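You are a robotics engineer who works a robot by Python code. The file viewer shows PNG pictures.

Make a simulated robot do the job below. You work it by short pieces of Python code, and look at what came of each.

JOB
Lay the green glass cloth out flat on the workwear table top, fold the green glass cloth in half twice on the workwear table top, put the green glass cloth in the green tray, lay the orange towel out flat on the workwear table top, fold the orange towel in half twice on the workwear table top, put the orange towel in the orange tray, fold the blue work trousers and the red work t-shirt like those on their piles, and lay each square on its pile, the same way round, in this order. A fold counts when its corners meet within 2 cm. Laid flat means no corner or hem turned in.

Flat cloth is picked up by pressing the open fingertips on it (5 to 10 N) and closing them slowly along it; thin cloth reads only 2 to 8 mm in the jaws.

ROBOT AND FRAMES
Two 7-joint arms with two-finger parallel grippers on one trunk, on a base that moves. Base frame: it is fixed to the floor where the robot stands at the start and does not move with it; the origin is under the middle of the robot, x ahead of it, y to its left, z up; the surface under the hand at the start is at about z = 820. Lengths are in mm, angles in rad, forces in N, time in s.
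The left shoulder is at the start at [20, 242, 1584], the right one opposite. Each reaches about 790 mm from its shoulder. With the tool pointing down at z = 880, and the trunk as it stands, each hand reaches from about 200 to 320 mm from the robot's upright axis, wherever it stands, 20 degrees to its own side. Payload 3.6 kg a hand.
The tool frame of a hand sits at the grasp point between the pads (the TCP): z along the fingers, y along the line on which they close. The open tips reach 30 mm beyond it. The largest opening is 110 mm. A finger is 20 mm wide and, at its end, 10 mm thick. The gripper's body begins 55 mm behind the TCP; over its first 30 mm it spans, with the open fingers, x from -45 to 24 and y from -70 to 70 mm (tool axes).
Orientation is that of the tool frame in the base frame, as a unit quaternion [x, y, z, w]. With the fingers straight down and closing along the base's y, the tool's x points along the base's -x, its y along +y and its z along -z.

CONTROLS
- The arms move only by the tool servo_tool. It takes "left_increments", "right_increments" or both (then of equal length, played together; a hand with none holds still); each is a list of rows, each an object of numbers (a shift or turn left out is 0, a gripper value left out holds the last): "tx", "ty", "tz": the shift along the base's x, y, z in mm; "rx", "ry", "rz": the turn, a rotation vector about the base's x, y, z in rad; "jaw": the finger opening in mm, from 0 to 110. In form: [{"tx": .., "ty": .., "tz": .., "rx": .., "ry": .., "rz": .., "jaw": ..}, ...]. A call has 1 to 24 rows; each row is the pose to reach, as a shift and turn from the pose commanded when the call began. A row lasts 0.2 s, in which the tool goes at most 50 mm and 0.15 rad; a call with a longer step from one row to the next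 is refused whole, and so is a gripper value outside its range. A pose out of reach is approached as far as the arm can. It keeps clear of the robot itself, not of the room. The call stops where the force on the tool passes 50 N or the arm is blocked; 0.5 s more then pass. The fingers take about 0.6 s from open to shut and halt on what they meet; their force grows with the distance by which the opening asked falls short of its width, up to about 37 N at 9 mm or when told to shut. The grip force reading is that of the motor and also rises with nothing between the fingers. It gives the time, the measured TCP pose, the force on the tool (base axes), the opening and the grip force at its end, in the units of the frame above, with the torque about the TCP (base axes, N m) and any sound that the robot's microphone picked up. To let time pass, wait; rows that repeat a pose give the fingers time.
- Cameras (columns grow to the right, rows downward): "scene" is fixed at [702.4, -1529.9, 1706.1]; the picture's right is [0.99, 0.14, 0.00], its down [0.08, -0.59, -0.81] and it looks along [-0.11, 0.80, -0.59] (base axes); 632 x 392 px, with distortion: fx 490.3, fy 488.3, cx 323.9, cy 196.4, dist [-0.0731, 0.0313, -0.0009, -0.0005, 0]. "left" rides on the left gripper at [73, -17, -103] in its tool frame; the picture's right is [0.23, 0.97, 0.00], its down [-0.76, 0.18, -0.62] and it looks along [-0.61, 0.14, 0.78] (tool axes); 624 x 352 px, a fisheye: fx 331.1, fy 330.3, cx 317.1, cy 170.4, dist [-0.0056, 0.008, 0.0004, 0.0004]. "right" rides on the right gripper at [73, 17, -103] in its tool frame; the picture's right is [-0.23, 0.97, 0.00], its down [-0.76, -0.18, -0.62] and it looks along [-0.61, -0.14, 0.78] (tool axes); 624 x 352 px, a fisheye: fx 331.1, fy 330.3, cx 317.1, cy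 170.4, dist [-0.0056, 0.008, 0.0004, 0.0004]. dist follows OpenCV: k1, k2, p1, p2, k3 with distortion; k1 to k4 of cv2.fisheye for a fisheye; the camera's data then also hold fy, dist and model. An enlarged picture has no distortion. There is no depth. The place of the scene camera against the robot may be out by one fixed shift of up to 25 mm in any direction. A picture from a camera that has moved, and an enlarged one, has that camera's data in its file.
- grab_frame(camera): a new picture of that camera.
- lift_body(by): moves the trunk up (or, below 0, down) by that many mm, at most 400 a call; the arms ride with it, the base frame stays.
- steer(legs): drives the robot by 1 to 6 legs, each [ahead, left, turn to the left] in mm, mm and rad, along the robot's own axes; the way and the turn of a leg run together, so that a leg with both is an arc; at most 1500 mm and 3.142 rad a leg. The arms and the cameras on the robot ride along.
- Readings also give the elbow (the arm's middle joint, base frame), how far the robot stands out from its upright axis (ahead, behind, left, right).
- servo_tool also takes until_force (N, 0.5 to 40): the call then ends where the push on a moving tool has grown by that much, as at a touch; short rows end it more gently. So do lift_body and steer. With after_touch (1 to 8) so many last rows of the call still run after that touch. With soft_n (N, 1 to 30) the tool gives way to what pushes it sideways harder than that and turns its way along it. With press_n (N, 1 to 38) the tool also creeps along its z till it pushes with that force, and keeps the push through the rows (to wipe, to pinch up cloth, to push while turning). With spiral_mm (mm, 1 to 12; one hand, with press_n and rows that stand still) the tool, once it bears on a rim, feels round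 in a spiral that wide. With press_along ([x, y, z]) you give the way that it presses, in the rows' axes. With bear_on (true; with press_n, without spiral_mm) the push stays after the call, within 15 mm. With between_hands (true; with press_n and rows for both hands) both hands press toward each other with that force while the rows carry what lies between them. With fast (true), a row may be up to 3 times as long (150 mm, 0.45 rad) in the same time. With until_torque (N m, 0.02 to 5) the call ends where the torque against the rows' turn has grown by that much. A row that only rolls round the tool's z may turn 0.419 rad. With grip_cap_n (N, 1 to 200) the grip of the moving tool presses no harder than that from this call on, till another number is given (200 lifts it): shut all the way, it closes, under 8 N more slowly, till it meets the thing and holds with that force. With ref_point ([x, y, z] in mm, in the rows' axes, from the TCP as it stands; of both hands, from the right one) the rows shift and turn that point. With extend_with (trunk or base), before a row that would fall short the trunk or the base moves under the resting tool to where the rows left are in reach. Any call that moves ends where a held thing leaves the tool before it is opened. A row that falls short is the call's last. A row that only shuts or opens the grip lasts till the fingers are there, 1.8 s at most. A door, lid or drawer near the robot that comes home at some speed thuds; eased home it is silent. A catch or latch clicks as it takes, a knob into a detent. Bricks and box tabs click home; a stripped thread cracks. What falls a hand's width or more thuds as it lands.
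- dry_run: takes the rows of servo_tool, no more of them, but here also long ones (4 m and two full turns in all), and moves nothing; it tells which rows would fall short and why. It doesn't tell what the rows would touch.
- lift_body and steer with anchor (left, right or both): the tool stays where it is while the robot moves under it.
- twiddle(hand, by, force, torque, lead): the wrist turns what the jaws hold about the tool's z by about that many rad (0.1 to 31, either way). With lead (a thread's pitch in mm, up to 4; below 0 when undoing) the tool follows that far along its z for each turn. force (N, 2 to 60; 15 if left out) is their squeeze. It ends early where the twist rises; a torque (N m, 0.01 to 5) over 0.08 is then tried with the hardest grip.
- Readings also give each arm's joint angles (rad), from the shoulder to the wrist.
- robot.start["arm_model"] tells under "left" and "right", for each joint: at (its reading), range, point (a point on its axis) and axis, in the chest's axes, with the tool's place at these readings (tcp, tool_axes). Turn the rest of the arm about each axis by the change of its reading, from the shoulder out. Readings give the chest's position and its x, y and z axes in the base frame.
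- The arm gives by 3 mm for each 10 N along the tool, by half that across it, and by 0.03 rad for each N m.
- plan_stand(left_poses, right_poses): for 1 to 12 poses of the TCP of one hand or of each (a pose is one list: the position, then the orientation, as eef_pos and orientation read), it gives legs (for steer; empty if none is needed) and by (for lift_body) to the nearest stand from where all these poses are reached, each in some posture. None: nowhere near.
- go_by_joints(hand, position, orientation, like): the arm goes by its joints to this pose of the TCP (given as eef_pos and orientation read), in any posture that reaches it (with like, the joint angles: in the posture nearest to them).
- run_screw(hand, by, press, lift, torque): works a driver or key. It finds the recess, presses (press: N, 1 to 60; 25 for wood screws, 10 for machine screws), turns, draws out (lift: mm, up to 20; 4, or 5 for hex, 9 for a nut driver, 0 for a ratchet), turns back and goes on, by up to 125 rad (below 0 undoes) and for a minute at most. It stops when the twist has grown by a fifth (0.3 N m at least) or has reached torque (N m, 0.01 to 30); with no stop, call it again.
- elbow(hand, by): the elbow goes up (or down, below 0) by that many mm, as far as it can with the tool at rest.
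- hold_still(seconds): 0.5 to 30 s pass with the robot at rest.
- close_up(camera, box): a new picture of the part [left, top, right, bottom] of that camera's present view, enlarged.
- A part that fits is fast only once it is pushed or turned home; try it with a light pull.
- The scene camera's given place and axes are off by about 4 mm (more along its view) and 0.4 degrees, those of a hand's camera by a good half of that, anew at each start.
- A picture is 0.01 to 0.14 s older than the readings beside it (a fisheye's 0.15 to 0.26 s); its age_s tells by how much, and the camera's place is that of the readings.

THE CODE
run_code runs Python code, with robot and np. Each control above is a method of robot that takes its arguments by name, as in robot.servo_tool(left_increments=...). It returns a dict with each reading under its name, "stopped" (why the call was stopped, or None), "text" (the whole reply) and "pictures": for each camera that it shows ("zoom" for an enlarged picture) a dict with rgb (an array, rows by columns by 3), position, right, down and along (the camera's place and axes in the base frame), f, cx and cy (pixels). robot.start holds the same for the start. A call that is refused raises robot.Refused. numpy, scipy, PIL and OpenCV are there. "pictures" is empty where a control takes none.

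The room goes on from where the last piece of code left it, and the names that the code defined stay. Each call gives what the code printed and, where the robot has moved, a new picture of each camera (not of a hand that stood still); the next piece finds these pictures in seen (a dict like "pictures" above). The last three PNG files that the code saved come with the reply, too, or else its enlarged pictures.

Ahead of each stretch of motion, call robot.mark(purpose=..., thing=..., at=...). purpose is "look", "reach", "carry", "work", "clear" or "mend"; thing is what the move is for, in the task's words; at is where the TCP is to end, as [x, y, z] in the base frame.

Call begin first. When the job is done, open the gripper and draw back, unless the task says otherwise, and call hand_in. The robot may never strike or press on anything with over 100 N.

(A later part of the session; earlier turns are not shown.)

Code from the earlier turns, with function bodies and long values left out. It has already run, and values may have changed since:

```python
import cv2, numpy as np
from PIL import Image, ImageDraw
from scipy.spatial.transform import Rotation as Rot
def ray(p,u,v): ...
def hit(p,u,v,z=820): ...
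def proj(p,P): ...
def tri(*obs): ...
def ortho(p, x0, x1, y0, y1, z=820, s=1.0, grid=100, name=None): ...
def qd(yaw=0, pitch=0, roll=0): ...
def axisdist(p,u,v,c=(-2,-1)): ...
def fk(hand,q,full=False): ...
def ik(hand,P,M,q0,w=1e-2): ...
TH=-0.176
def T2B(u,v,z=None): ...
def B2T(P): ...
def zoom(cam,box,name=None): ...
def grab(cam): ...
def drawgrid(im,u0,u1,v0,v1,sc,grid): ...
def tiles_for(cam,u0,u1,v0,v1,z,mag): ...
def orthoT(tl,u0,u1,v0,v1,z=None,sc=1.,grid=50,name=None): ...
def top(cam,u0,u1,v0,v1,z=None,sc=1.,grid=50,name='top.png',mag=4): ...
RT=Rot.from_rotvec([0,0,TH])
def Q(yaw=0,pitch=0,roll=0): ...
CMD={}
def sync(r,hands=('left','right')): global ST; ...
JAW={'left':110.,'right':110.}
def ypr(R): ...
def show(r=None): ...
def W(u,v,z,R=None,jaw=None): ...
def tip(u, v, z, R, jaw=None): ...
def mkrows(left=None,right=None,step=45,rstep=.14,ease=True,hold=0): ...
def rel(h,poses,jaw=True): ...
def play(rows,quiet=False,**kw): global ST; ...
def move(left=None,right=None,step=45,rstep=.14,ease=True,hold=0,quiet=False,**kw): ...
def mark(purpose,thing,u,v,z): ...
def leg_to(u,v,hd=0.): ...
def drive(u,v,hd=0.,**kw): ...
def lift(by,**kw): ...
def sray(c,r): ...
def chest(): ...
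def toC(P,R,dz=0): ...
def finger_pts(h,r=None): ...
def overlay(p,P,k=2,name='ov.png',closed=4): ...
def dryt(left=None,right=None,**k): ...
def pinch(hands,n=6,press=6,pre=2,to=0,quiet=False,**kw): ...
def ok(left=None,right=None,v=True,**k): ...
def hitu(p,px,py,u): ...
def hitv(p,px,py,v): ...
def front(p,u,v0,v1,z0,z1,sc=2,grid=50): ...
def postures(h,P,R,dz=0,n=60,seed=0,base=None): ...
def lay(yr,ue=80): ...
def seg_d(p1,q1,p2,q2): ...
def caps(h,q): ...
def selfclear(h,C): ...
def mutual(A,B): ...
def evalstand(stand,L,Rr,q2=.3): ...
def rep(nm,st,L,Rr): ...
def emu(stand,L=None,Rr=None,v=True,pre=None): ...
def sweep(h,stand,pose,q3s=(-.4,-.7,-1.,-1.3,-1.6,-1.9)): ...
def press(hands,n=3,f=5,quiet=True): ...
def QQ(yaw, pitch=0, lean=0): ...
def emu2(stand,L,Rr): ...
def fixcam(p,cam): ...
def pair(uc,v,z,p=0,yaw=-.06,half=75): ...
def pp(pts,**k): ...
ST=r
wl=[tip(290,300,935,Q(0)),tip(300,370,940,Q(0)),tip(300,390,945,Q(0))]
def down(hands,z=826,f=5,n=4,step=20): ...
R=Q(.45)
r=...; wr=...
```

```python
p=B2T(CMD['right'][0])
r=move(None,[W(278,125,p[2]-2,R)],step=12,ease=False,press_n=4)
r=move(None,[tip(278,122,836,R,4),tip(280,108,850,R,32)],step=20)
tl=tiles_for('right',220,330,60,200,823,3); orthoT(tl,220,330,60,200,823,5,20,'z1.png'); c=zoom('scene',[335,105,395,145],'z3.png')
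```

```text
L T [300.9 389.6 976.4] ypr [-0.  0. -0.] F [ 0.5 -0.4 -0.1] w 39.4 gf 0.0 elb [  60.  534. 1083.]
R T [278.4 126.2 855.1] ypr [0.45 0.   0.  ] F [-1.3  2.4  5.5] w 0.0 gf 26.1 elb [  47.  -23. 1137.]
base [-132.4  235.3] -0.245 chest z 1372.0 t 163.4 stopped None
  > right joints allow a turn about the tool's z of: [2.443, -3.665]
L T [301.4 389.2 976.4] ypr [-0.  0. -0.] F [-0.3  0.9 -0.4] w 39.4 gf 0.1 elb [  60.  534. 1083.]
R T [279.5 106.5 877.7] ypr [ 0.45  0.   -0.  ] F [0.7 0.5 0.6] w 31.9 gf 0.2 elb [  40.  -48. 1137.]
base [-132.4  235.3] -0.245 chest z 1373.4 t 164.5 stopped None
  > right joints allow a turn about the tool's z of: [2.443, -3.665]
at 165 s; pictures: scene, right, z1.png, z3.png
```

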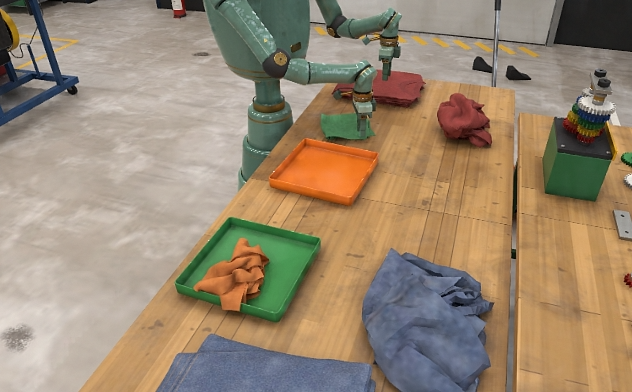

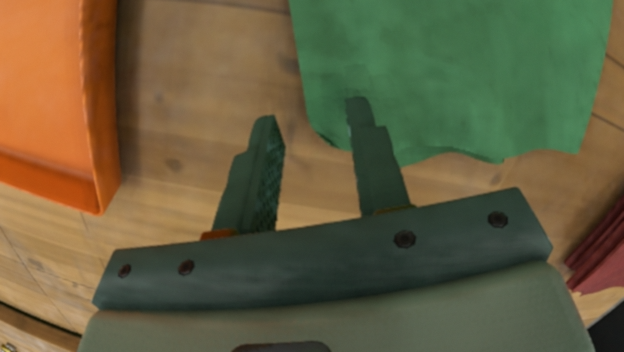

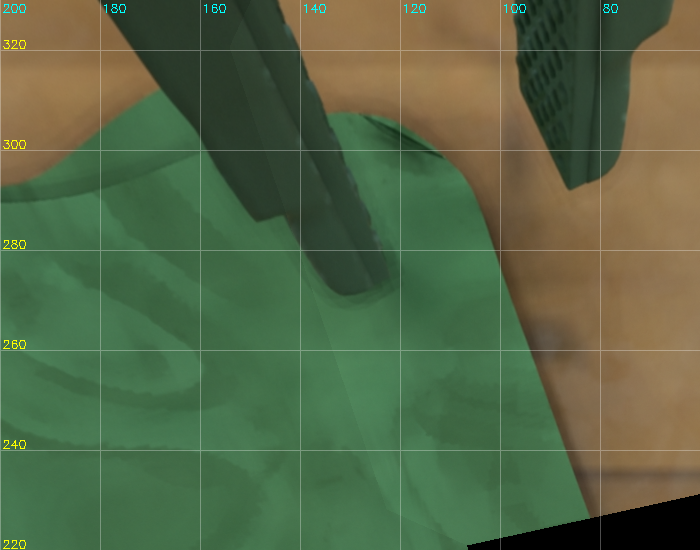

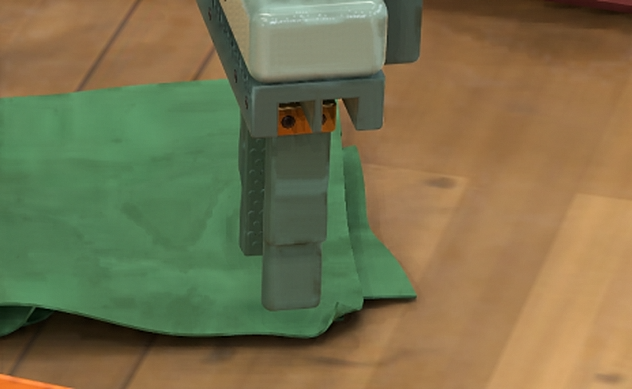

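```python
R=Q(.37,0,.09)
r=move(None,[tip(277,106,842,R,21),tip(277,106,827,R,21)],step=15,quiet=True)
r=press(['right'],3,4,False)
b0=zoom('right',[230,30,390,170])
r=pinch(['right'],n=1,pre=1,press=4)
b=zoom('right',[230,30,390,170]); Image.fromarray(np.hstack([b0['rgb'],b['rgb']])[100:550]).save('z1.png')
if r['right_grip_width']>1:
    wr=[tip(273,100,860,R),tip(245,50,930,Q(.2)),tip(200,-50,960,Q(-.1))]
    if ok(None,wr): r=move(None,wr,step=30)
    tl=top('scene',30,400,-100,380,z=824,sc=2,name='z2.png',mag=5); c=zoom('scene',[310,85,410,155],'z3.png')
```

```text
L T [301.  389.3 976.4] ypr [-0.  0. -0.] F [-0.3  0.7 -0.4] w 39.4 gf 0.1 elb [  60.  534. 1083.]
R T [277.8 101.2 853.3] ypr [0.36 0.   0.09] F [-0.5 -1.2  4.1] w 21.2 gf 0.2 elb [  45.  -43. 1134.]
base [-132.4  235.3] -0.245 chest z 1373.4 t 166.5 stopped None
  > right joints allow a turn about the tool's z of: [2.618, -3.665]
L T [300.9 389.3 976.4] ypr [-0.  0. -0.] F [ 0.1 -1.3  0.3] w 39.4 gf 0.2 elb [  60.  534. 1083.]
R T [276.8 102.2 853. ] ypr [0.36 0.   0.09] F [-2.   0.   3.6] w 0.2 gf 28.4 elb [  38.  -41. 1136.]
base [-132.4  235.3] -0.245 chest z 1373.4 t 167.6 stopped None
  > right joints allow a turn about the tool's z of: [2.618, -3.665]
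at 168 s; pictures: scene, right, z1.png
```

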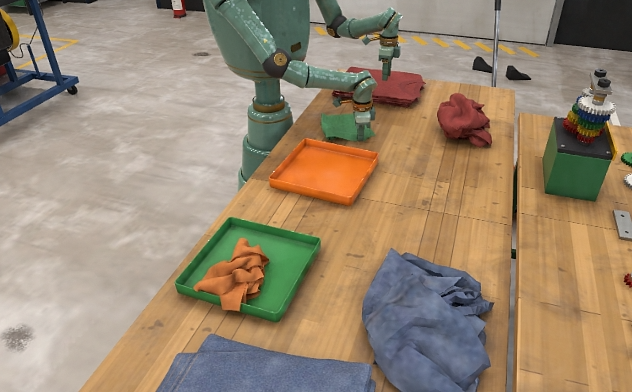

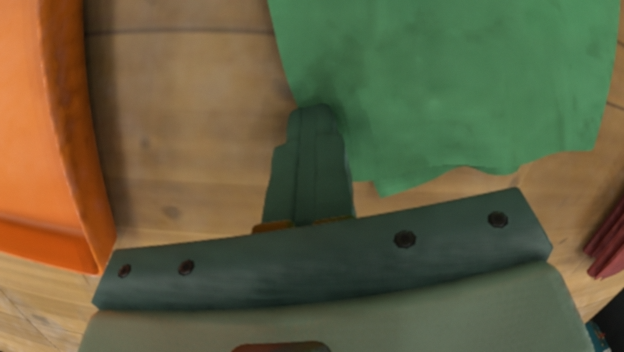

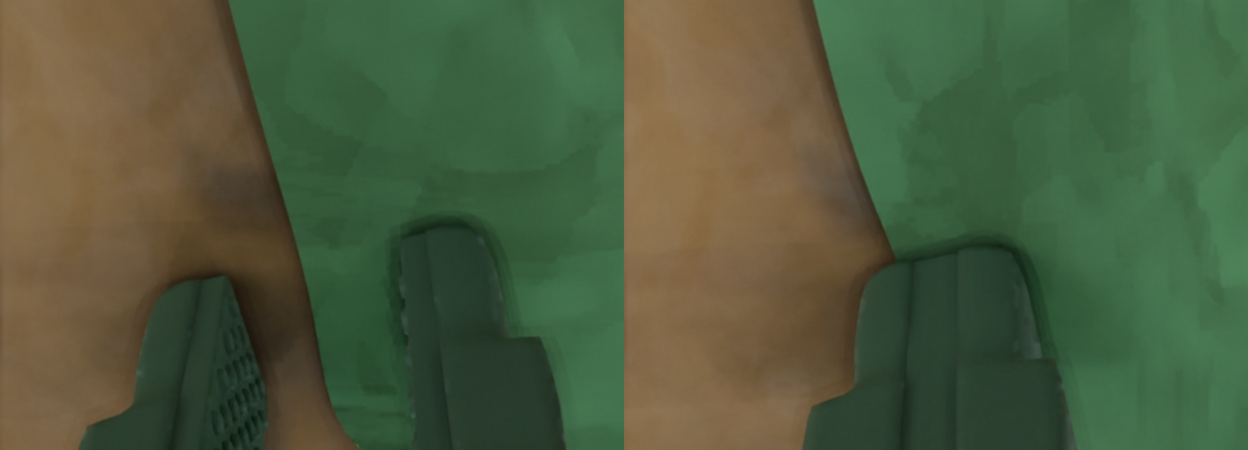

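```python
R=Q(.37,0,.11)
r=move(None,[tip(277,106,836,R,4),tip(274,123,842,R,34),tip(274,123,830,R,34)],step=15,quiet=True)
r=press(['right'],4,6,False)
b0=zoom('right',[230,30,390,170])
def pinch_to(spec,press=6,n=3,quiet=False):
    # spec: hand -> shift of the hand (table axes, mm) while the jaws shut
    rows={}
    for h,d in spec.items():
        p,R=CMD[h]; d=RT.apply([d[0],d[1],0.]); rows[h]=[(p+d*k/n,R,JAW[h]*(1-k/n)) for k in range(1,n+1)]+[(p+d,R,0.)]
    return play(rows,quiet,press_n=press)
r=pinch_to({'right':(5,-13)})
b=zoom('right',[230,30,390,170]); Image.fromarray(np.hstack([b0['rgb'],b['rgb']])[100:550]).save('z1.png')
if r['right_grip_width']>1:
    wr=[tip(275,105,860,R),tip(245,50,930,Q(.2)),tip(200,-50,960,Q(-.1))]
    if ok(None,wr): r=move(None,wr,step=30)
    tl=top('scene',30,400,-100,380,z=824,sc=2,name='z2.png',mag=5); c=zoom('scene',[310,85,410,155],'z3.png')
```

```text
L T [300.8 389.3 976.4] ypr [-0.  0. -0.] F [ 0.2 -0.1  0.3] w 39.4 gf 0.0 elb [  60.  534. 1083.]
R T [276.5 120.5 854.9] ypr [0.37 0.   0.11] F [ 0.4 -0.3  5.8] w 33.6 gf 0.0 elb [  41.  -29. 1135.]
base [-132.4  235.3] -0.245 chest z 1372.7 t 170.0 stopped None
  > right joints allow a turn about the tool's z of: [2.443, -3.665]
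L T [300.9 389.4 976.4] ypr [-0.  0. -0.] F [-0.1  0.1 -0.1] w 39.4 gf 0.0 elb [  60.  534. 1083.]
R T [281.6 109.  852.7] ypr [0.38 0.   0.11] F [-0.7  0.9  5. ] w 2.1 gf 7.7 elb [  43.  -33. 1136.]
base [-132.4  235.4] -0.245 chest z 1372.7 t 171.0 stopped None
  > right joints allow a turn about the tool's z of: [2.618, -3.665]
L T [301.1 389.1 976.4] ypr [ 0.  0. -0.] F [ 0.  -0.7 -0.3] w 39.4 gf 0.1 elb [  60.  534. 1083.]
R T [201.2 -52.5 989.4] ypr [-0.1  0.  -0. ] F [ 0.5 -0.3  0.4] w 2.2 gf 7.5 elb [ -44. -204. 1156.]
base [-132.4  235.3] -0.245 chest z 1372.7 t 173.6 stopped None
  > right joints allow a turn about the tool's z of: [1.396, -4.363]
at 174 s; pictures: scene, right, z1.png, z2.png, z3.png
```

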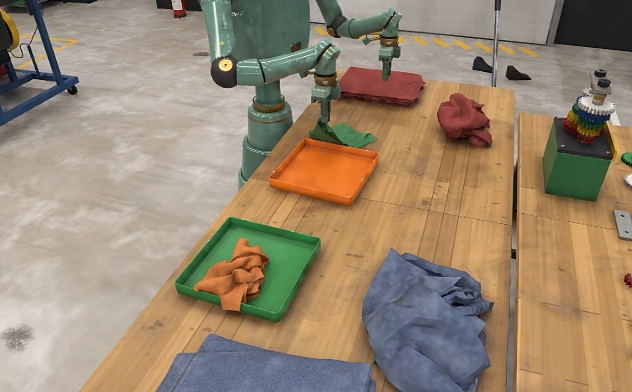

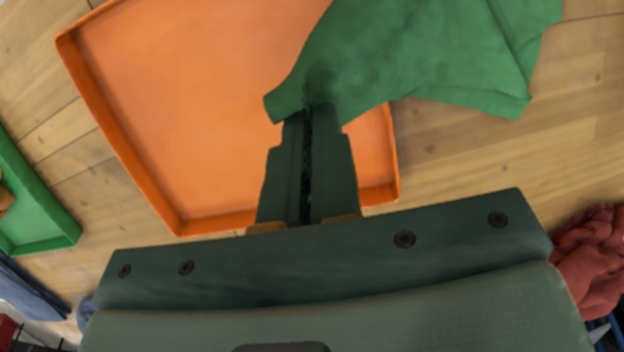

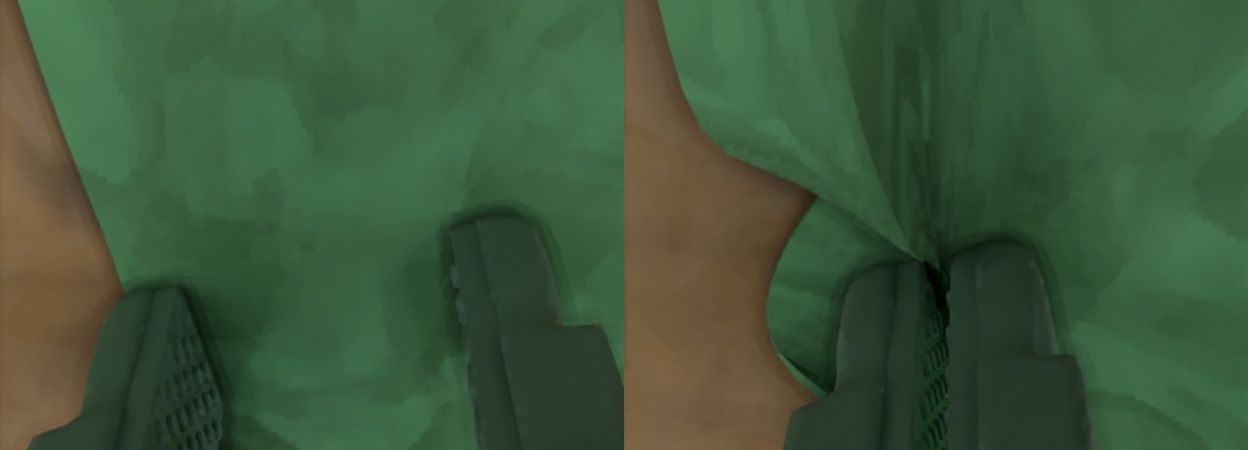

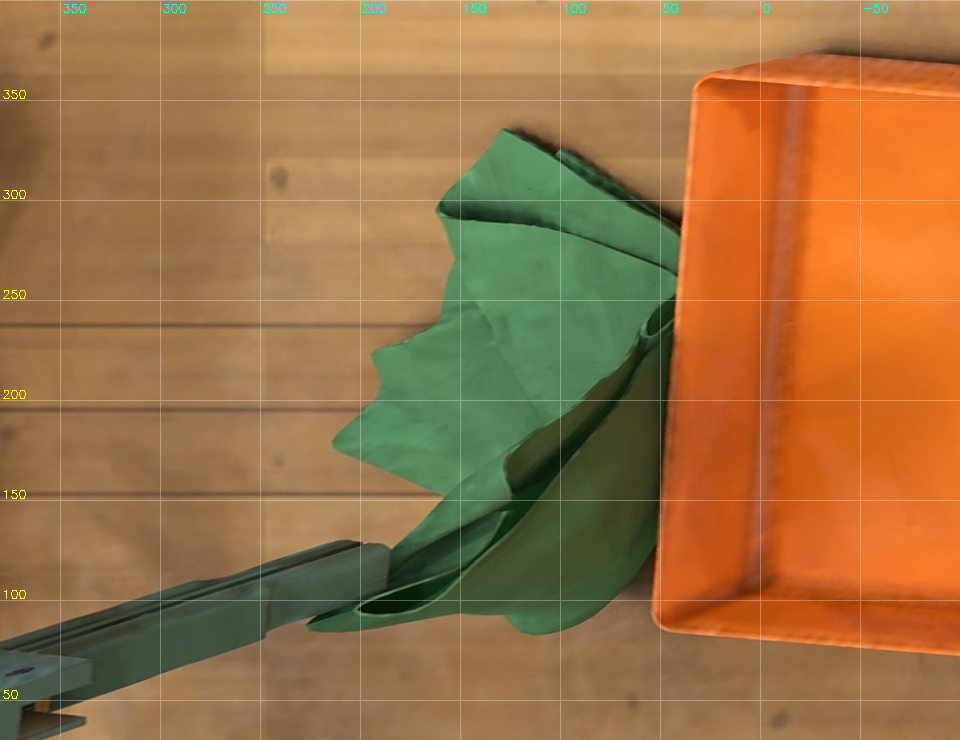

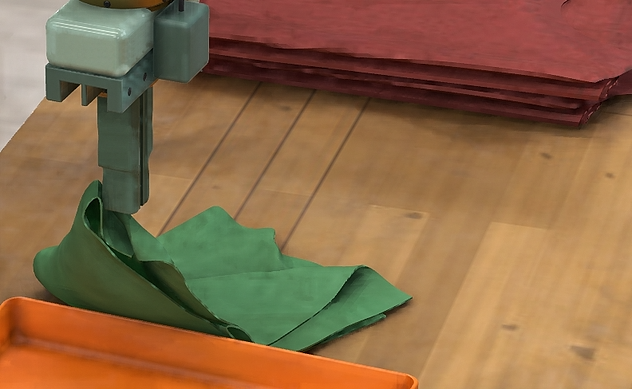

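```python
c=zoom('scene',[308,112,350,150],'z1.png'); b=zoom('right',[230,0,420,150],'z2.png'); d=zoom('right',[380,0,600,140],'z3.png')
```

```text
at 174 s; pictures: z1.png, z2.png, z3.png
```

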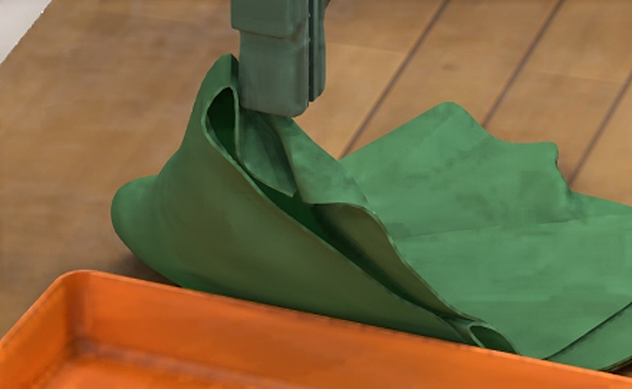

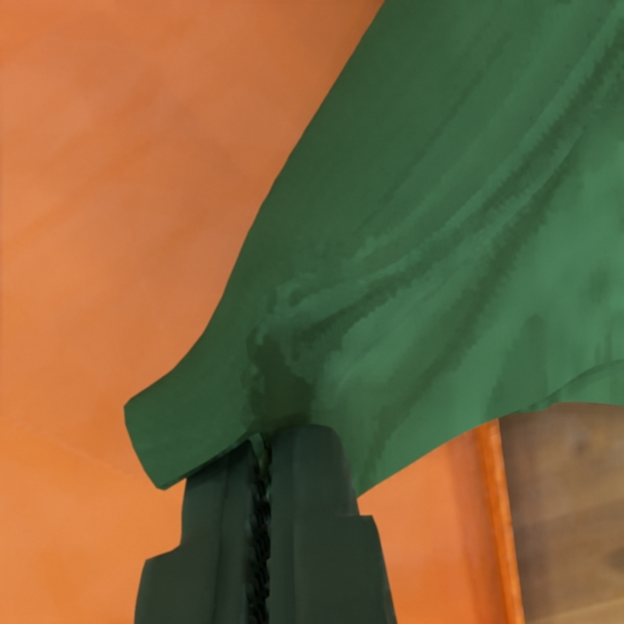

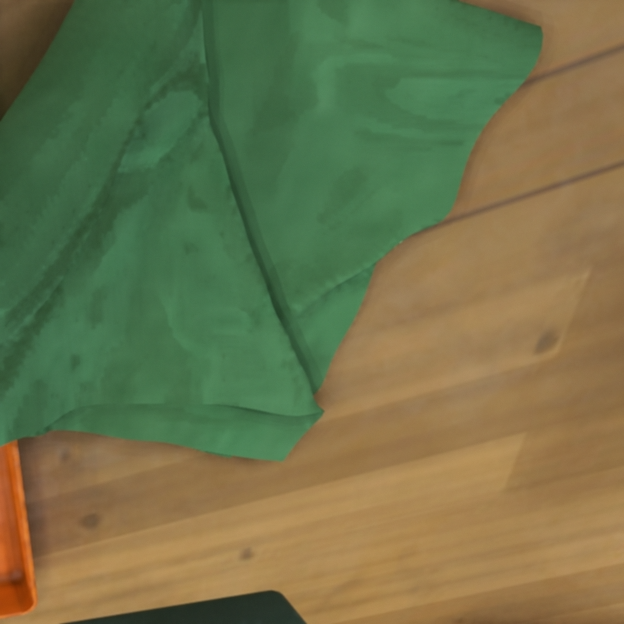

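```python
def firm(h):
    global ST
    if ST[h+'_gripper_force']<20:
        r=robot.servo_tool(**{h+'_increments':[{'jaw':0.0}]},grip_cap_n=40); ST=r; JAW[h]=0.; print('firm',h,r[h+'_grip_width'],r[h+'_gripper_force'])
firm('right')
mark('mend','green glass cloth',324,126,852)
for yw in(1.7,1.5,-1.38):
    RL=Q(yw)
    wl=[tip(322,230,915,Q(yw*.55),32),tip(324,128,860,RL,30)]
    if ok(wl,None):
        r=move(wl,None); tl=tiles_for('left',270,370,70,190,823,3); orthoT(tl,270,370,70,190,823,5,20,'z1.png'); break
```

```text
firm right 2.2 7.6
14 rows: left hand would fall short: row 14 (row 14: the arm would meet the robot's body; short by 5.0 mm and 0.035 rad; another posture of the arm reaches the last pose; with extend_with the robot looks for a place from which the rows are in reach)
L T [326.2 127.3 890.9] ypr [ 1.5 -0.   0. ] F [ 0.3  0.9 -0.1] w 30.7 gf 0.0 elb [ 126.  325. 1145.]
R T [201.5 -52.1 989.1] ypr [-0.1  0.  -0. ] F [-0.4 -0.3 -1. ] w 2.2 gf 7.7 elb [ -45. -199. 1158.]
base [-132.4  235.3] -0.245 chest z 1373.2 t 177.1 stopped None
  > left joints allow a turn about the tool's z of: [5.934, -0.175]
at 177 s; pictures: scene, left, z1.png
```

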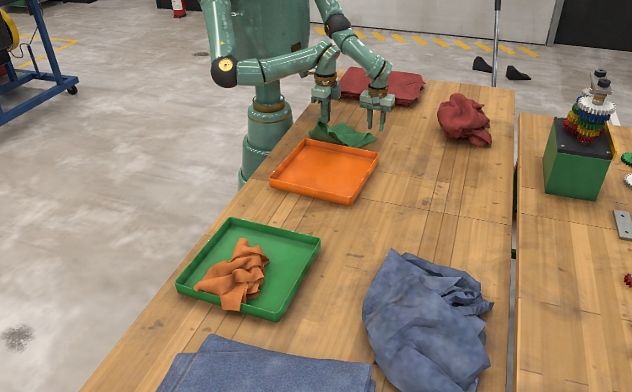

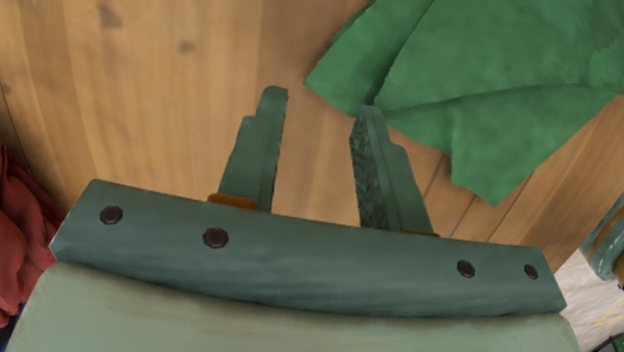

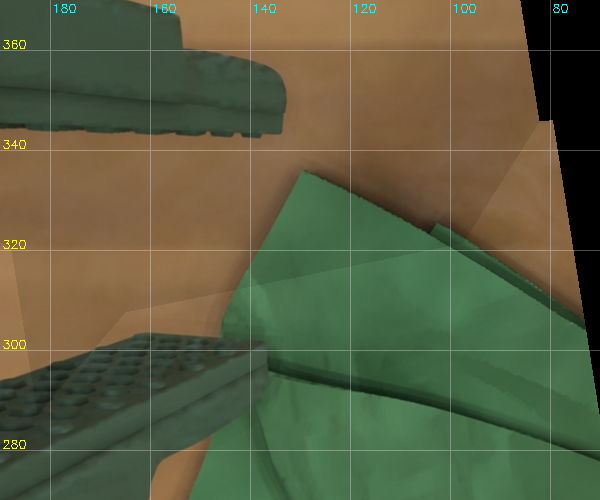

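```python
RL=Q(1.5,0,.015)
r=move([tip(324,129,840,RL,29),tip(324,129,825,RL,29)],None,step=15,quiet=True)
r=press(['left'],3,5)
r=pinch(['left'],n=1,pre=1,press=6)
a=zoom('left',[240,30,400,170],'z1.png')
```

```text
L T [326.  128.1 854. ] ypr [1.5  0.   0.02] F [-1.3 -0.8  6.3] w 0.0 gf 28.5 elb [ 142.  305. 1175.]
R T [198.8 -51.1 989.5] ypr [-0.1  0.  -0. ] F [-0.2  0.3  0.7] w 2.2 gf 7.9 elb [ -45. -205. 1158.]
base [-132.4  235.3] -0.245 chest z 1373.8 t 180.4 stopped None
  > left joints allow a turn about the tool's z of: [5.76, -0.349]
at 180 s; pictures: scene, left, z1.png
```

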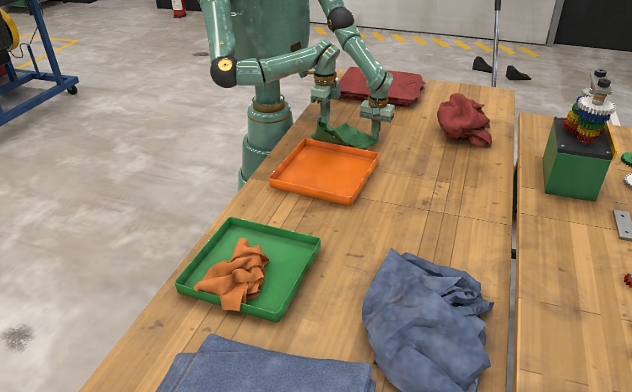

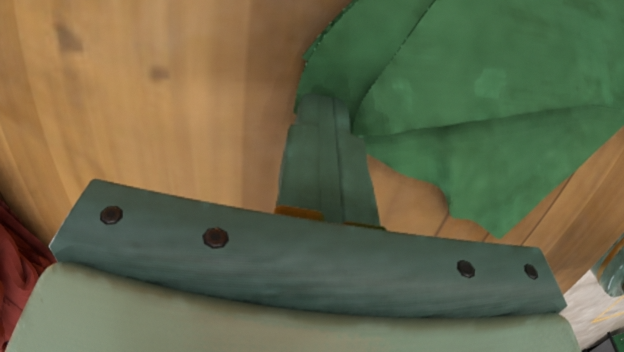

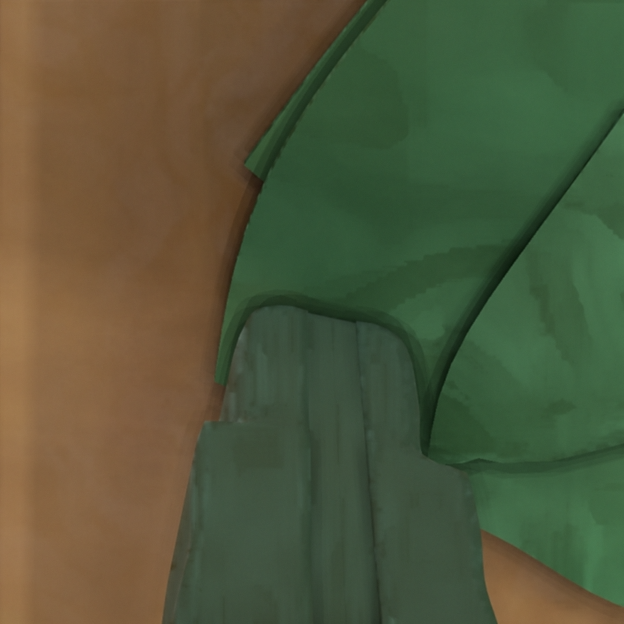

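```python
RL=Q(1.5,0,.08)
wl=[tip(326,128,836,RL,4),tip(330,129,852,RL,30)];wr=[tip(170,-40,975,Q(-.1)),tip(130,-15,1000,Q(-.1))]
if ok(wl,wr):
    r=move(wl,wr,step=25); tl=tiles_for('left',270,370,70,190,823,3); orthoT(tl,270,370,70,190,823,5,20,'z1.png'); c=zoom('scene',[345,120,395,152],'z3.png')
```

```text
L T [331.7 128.7 877.7] ypr [1.5  0.   0.07] F [0.1 0.6 0.4] w 30.3 gf 0.1 elb [ 148.  309. 1173.]
R T [ 129.7  -16.7 1030.3] ypr [-0.1   0.   -0.01] F [ 0.3  0.2 -1.2] w 2.2 gf 7.3 elb [ -61. -226. 1171.]
base [-132.4  235.3] -0.245 chest z 1372.9 t 181.8 stopped None
  > left joints allow a turn about the tool's z of: [5.76, -0.175] | right joints allow a turn about the tool's z of: [1.222, -4.887]
at 182 s; pictures: scene, right, left, z1.png, z3.png
```

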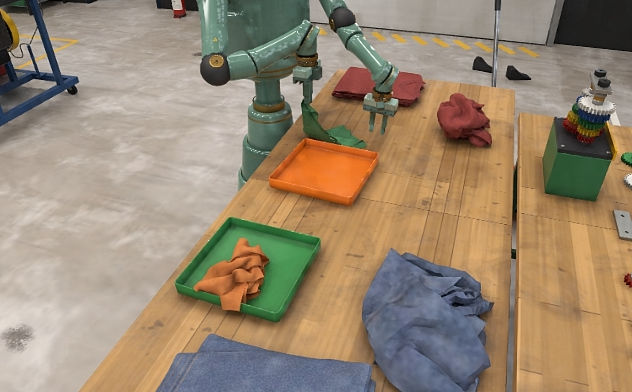

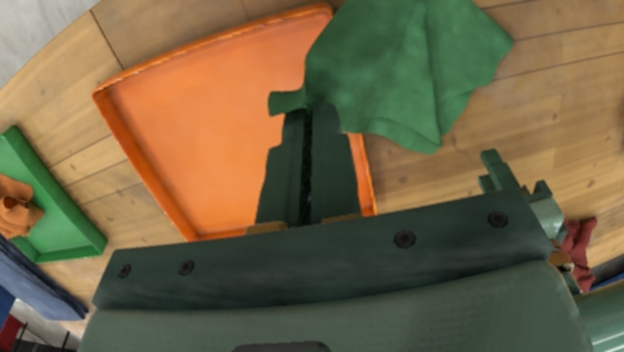

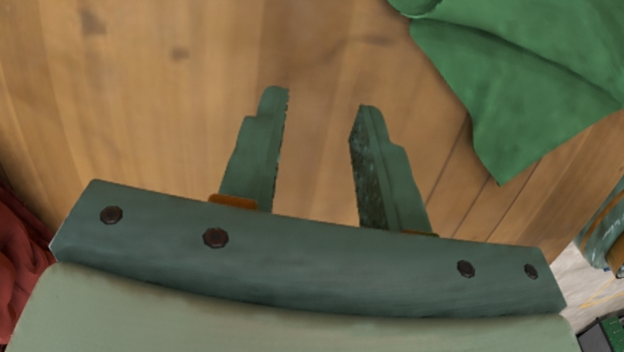

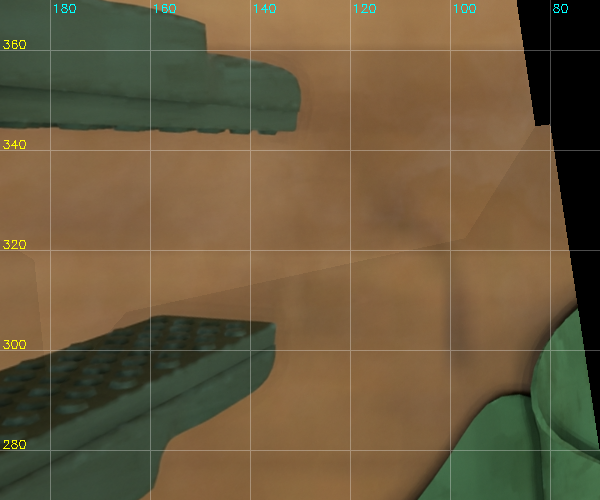

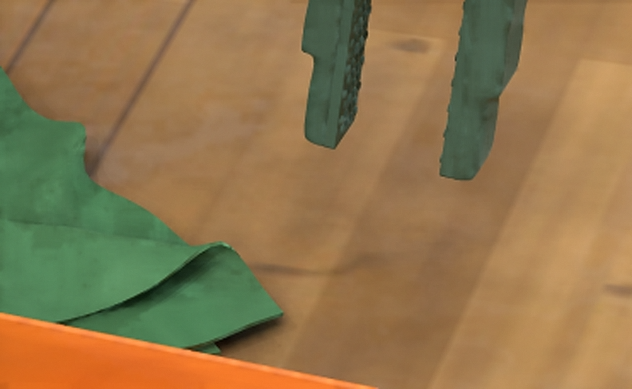

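```python
tl=top('scene',150,380,-20,220,z=824,sc=3.5,grid=20,name='z2.png',mag=6)
tl=tiles_for('right',150,380,-20,220,824,4); orthoT(tl,150,380,-20,220,824,3.5,20,'z1.png')
```

```text
at 182 s; pictures: z2.png, z1.png
```

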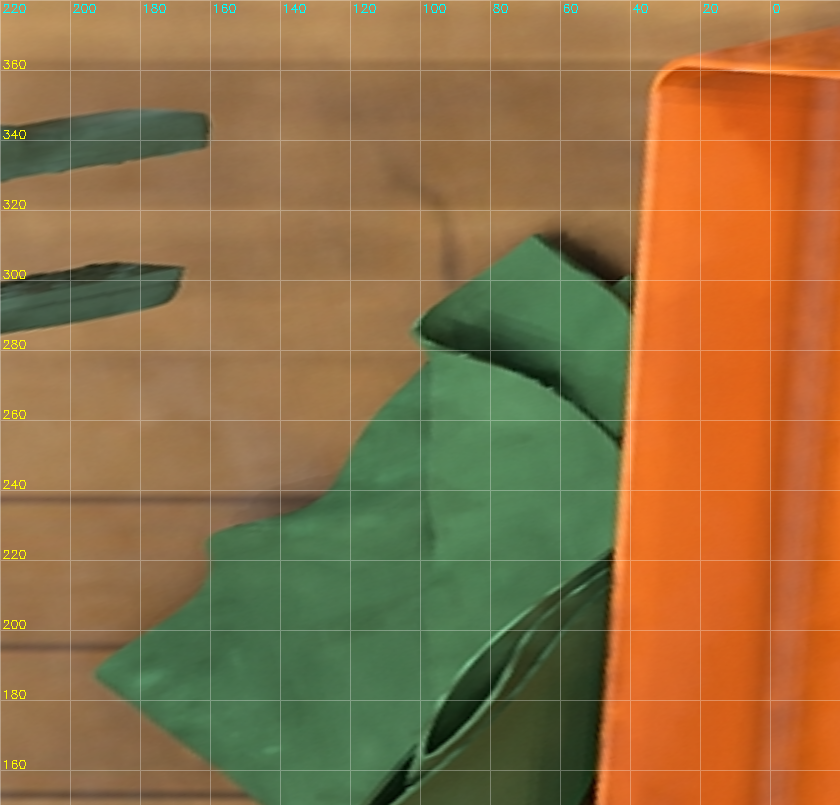

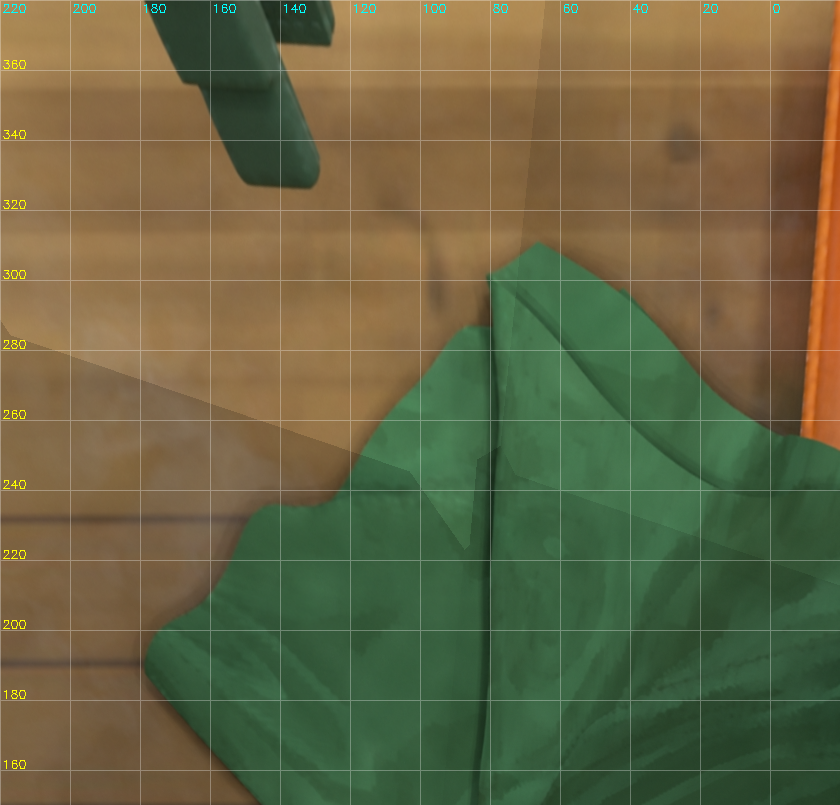

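```python
RL=Q(1.4)
wl=[tip(318,85,856,RL,10),tip(310,64,842,RL,3),tip(309,63,826,RL,3)];wr=[tip(150,-40,1000,Q(-.1)),tip(165,-70,985,Q(-.1)),tip(165,-70,985,Q(-.1))]
wr=[tip(135,-18,995,Q(-.1)),tip(140,-20,990,Q(-.1)),tip(140,-20,985,Q(-.1))]
if ok(wl,wr):
    r=move(wl,wr,step=25,quiet=True); r=press(['left'],3,4,False)
    p=B2T(CMD['left'][0]); r=move([W(335,135,p[2],RL)],None,step=16,ease=False,press_n=4,quiet=True)
    r=move([tip(335,135,835,RL,4),tip(335,135,855,RL,30)],None,step=20)
    tl=tiles_for('left',270,390,70,190,823,3); orthoT(tl,270,390,70,190,823,5,20,'z1.png'); c=zoom('scene',[335,115,395,152],'z3.png')
```

```text
3 rows: left hand would fall short: row 2, 3 (row 2: the arm would meet the robot's body; short by 31.0 mm and 0.052 rad; the last pose is in reach with the trunk moved by -150.0 mm; with extend_with the robot looks for a place from which the rows are in reach)
at 182 s; pictures: scene
```

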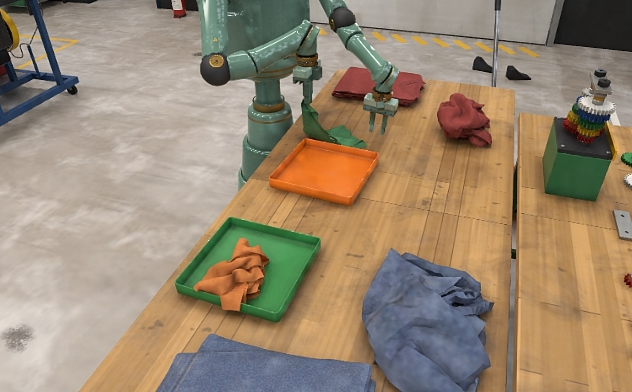

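```python
for ln,yw in((-.25,1.3),(-.4,1.3),(-.4,.8),(-.55,1.0)):
    RL=QQ(yw,0,ln)
    wl=[tip(318,85,856,RL,10),tip(310,60,842,RL,3),tip(309,58,828,RL,3)];wr=[tip(135,-18,995,Q(-.1)),tip(140,-20,990,Q(-.1)),tip(140,-20,985,Q(-.1))]
    if ok(wl,wr):
        print(ln,yw)
        r=move(wl,wr,step=25,quiet=True); r=press(['left'],4,4,False)
        p=B2T(CMD['left'][0]); r=move([W(p[0]+26,p[1]+72,p[2],RL)],None,step=16,ease=False,press_n=4,quiet=True)
        r=move([tip(335,132,838,RL,4),tip(332,140,858,Q(1.3),30)],None,step=20)
        tl=tiles_for('left',270,390,70,190,823,3); orthoT(tl,270,390,70,190,823,5,20,'z1.png'); c=zoom('scene',[335,115,395,152],'z3.png'); break
```

```text
-0.25 1.3
L T [309.4  66.1 853.7] ypr [ 1.29 -0.24 -0.07] F [-0.3  0.1  4.7] w 2.8 gf 0.2 elb [ 132.  307. 1163.]
R T [ 139.9  -22.7 1014.2] ypr [-0.1  0.  -0. ] F [ 0.2 -0.3 -0.5] w 2.2 gf 7.8 elb [ -61. -222. 1162.]
base [-132.4  235.3] -0.245 chest z 1373.3 t 185.0 stopped None
  > left joints allow a turn about the tool's z of: [5.411, 0.0]
!! left off by 7.5 0.008
L T [331.8 143.6 881.4] ypr [1.31 0.   0.  ] F [0.4 0.7 0.3] w 29.8 gf 0.0 elb [ 134.  343. 1141.]
R T [ 139.   -21.8 1013.3] ypr [-0.1  0.  -0. ] F [-0.7 -0.6 -0.3] w 2.2 gf 7.6 elb [ -61. -222. 1162.]
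base [-132.4  235.3] -0.245 chest z 1371.0 t 187.9 stopped None
  > left joints allow a turn about the tool's z of: [5.76, -0.349]
at 188 s; pictures: scene, right, left, z1.png, z3.png
```

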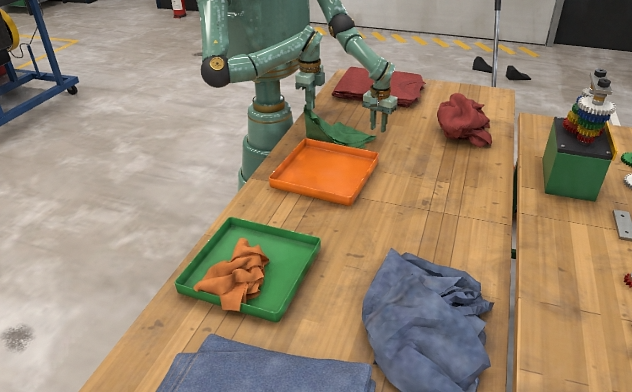

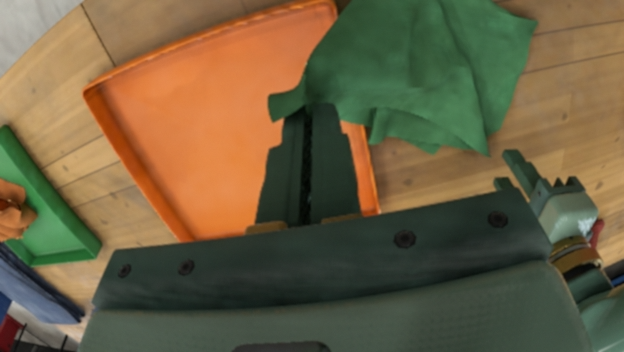

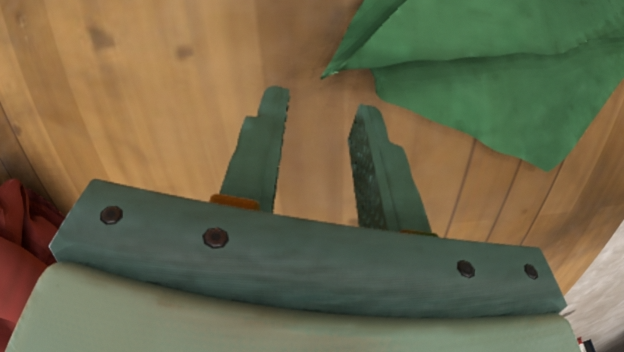

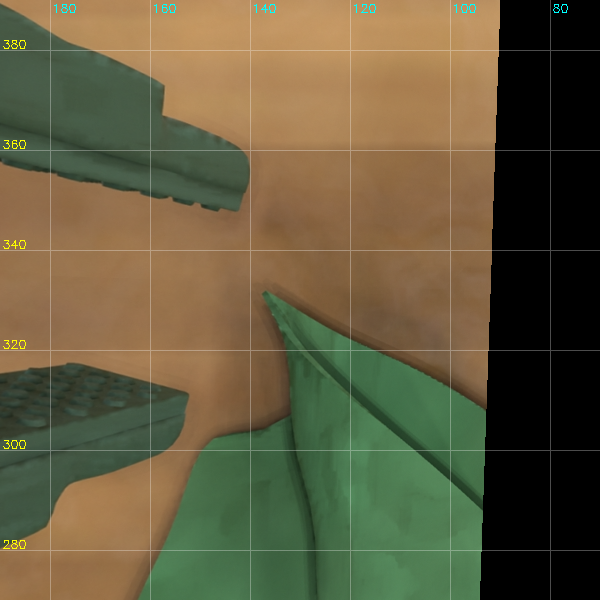

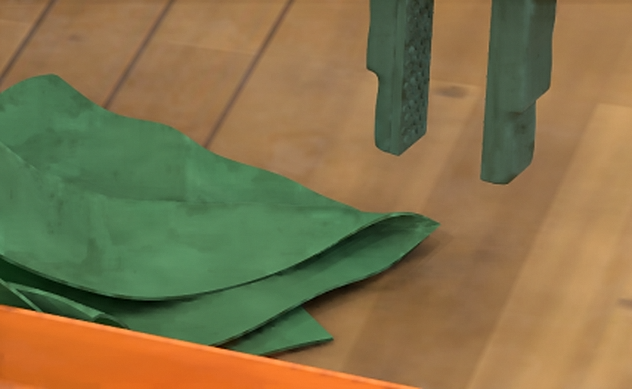

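```python
RL=Q(.8)
r=move([tip(322,128,845,RL,27),tip(322,127,825,RL,27)],None,step=15,quiet=True)
r=press(['left'],4,6,False); a0=zoom('left',[240,30,400,170])
r=pinch(['left'],n=1,pre=1,press=6)
a=zoom('left',[240,30,400,170]); Image.fromarray(np.hstack([a0['rgb'],a['rgb']])[100:550]).save('z1.png')
```

```text
L T [322.4 126.5 852.5] ypr [ 0.8  0.  -0. ] F [0.9 1.4 5.7] w 27.6 gf 0.4 elb [ 140.  319. 1162.]
R T [ 138.8  -21.5 1013.1] ypr [-0.1  0.  -0. ] F [-0.5 -0.2 -0.8] w 2.2 gf 7.9 elb [ -61. -222. 1162.]
base [-132.4  235.4] -0.245 chest z 1371.0 t 190.6 stopped None
  > left joints allow a turn about the tool's z of: [5.061, -0.873]
L T [323.  125.5 852.2] ypr [0.79 0.   0.  ] F [-0.   1.2  5.7] w 2.0 gf 37.6 elb [ 142.  316. 1163.]
R T [ 138.5  -21.7 1013.2] ypr [-0.1  0.  -0. ] F [-0.9  0.3 -0.1] w 2.2 gf 6.9 elb [ -61. -222. 1162.]
base [-132.4  235.3] -0.245 chest z 1372.3 t 191.7 stopped None
  > left joints allow a turn about the tool's z of: [5.061, -0.873]
at 192 s; pictures: scene, left, z1.png
```

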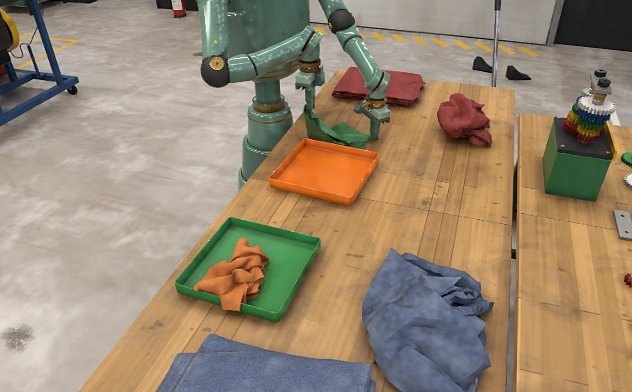

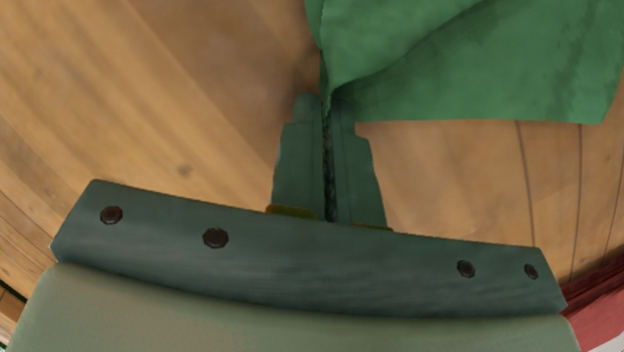

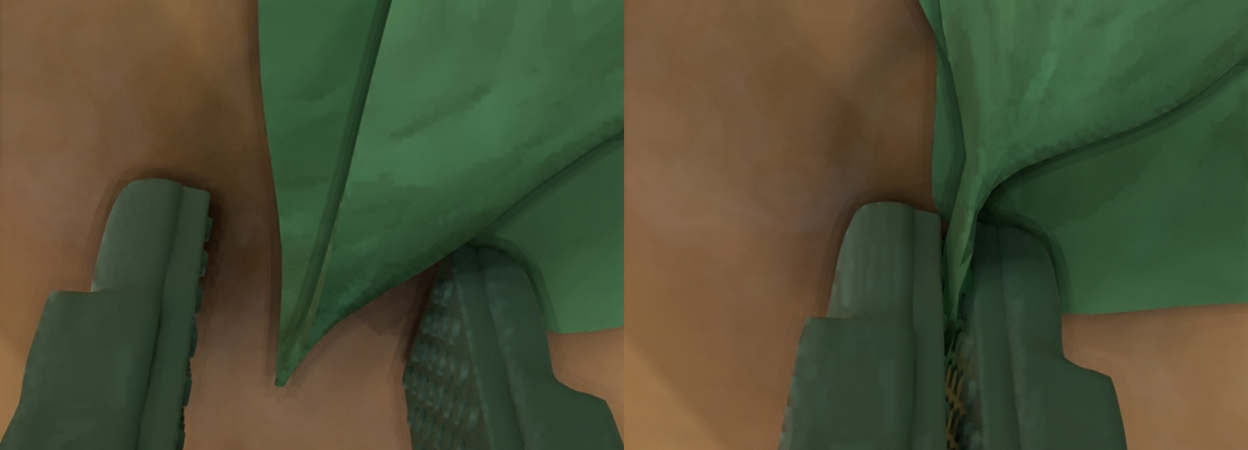

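```python
def base():
    b=ST['robot x, y, heading']; p=B2T([b[0],b[1],0]); return p[0],p[1],b[2]-TH
def bt(a,l,z,yaw=0,pitch=0,lean=0,jaw=None):
    bu,bv,hd=base(); R=Rot.from_rotvec([0,0,hd])*QQ(yaw,pitch,lean) 
    return tip(bu+a*np.cos(hd)-l*np.sin(hd),bv+a*np.sin(hd)+l*np.cos(hd),z,R,jaw)
def tipT(h): return B2T(np.array(ST[h+'_eef_pos'])+Rot.from_quat(ST[h+'_orientation']).apply([0,0,30]))
mark('mend','green glass cloth',330,250,1240)
wl=[tip(322,135,880,Q(.78)),bt(470,70,1030,.85,.25),bt(520,138,1215,.7,.7)]
wr=[tip(150,-20,1000,Q(-.12)),bt(420,-150,1090,.05,.35),bt(520,-138,1215,0,.7)]
if ok(wl,wr):
    r=move(wl,wr,step=35,quiet=True); r=drive(-275,222,0)
    print(tipT('left'),tipT('right'))
    c=zoom('scene',[300,0,440,150],'z3.png')
    Image.fromarray(np.hstack([front(fixcam(grab('left'),'left'),247,40,400,1120,1270),front(fixcam(grab('right'),'right'),247,40,400,1120,1270)])).save('z1.png')
```

```text
L T [ 220.8  360.  1234.8] ypr [ 0.84  0.52 -0.5 ] F [ 0.6  0.  -0.4] w 2.0 gf 37.0 elb [ -38.  454. 1137.]
R T [ 222.2   84.9 1237.2] ypr [-0.    0.7   0.01] F [-0.8 -0.2 -1. ] w 2.2 gf 7.3 elb [   4. -145. 1232.]
base [-273.2  222.9] 0.001 chest z 1373.8 t 197.4 stopped None
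[ 240.23  360.05 1211.91] [ 241.51   85.03 1214.22]
at 199 s; pictures: scene, right, left, z3.png, z1.png
```

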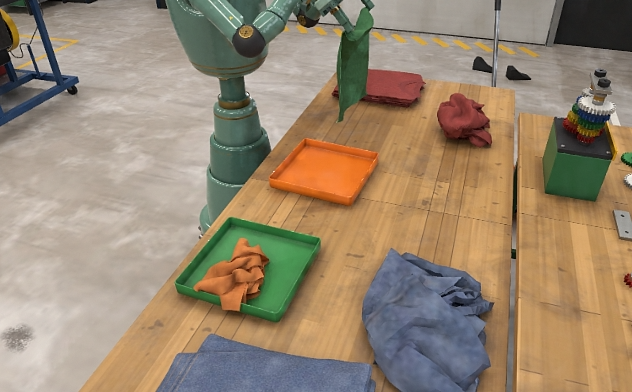

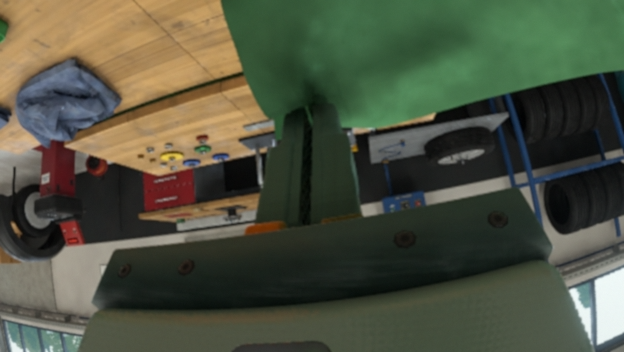

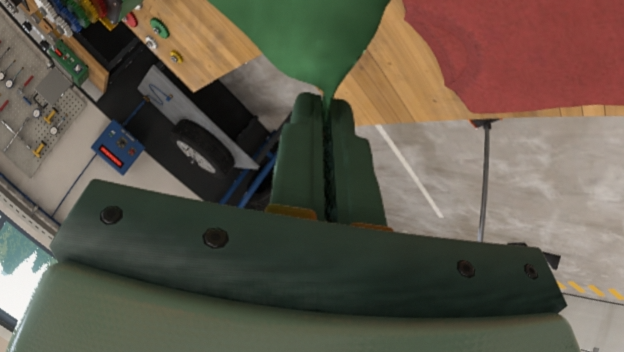

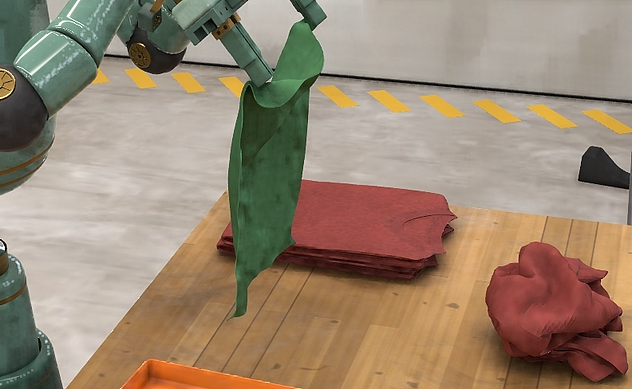

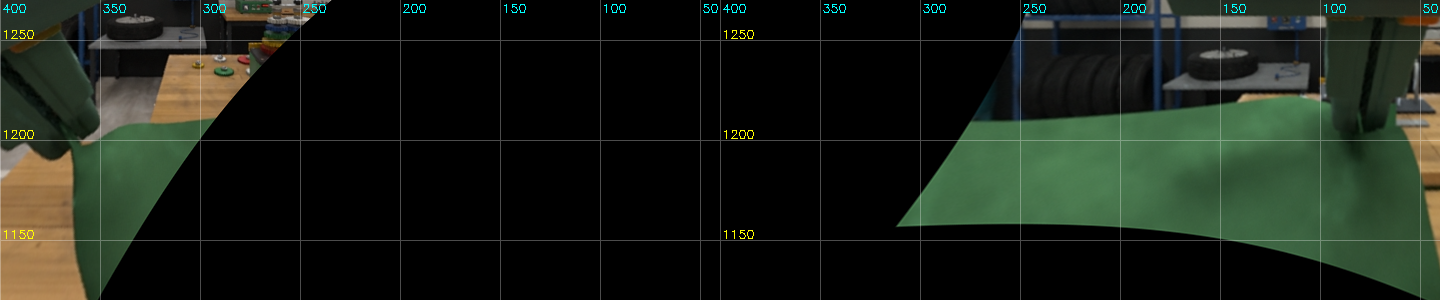

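```python
mark('work','green glass cloth',55,380,1015)
RL=QQ(.7,.7);RR=QQ(0,.7)
r=move([tip(258,392,1213,RL)],[tip(258,76,1213,RR)],step=7,ease=False,until_force=2.5)
print(tipT('left'),tipT('right')); c=zoom('scene',[300,0,440,150],'z3.png')
```

```text
L T [ 237.8  389.6 1237.5] ypr [ 0.84  0.52 -0.5 ] F [ 0.6 -3.  -0.2] w 2.0 gf 36.5 elb [ -30.  482. 1147.]
R T [ 236.5   76.3 1235.8] ypr [-0.    0.7   0.01] F [ 0.1  1.9 -0.3] w 2.2 gf 6.8 elb [   2. -142. 1231.]
base [-273.2  222.9] 0.001 chest z 1372.6 t 201.7 stopped stopped in row 6 (left hand): the force on the tool changed by as much as was asked; the commanded pose now lies on the row's line, as far along as the tool got
  > left joints allow a turn about the tool's z of: [5.411, -1.396] | right joints allow a turn about the tool's z of: [1.92, -4.887] | stopped in row 6 (left hand): the force on the tool changed by as much as was asked; the commanded pose now lies on the row's line, as far along as the tool got
[ 257.29  389.56 1214.68] [ 255.74   76.45 1212.82]
at 202 s; pictures: scene, right, left, z3.png
```

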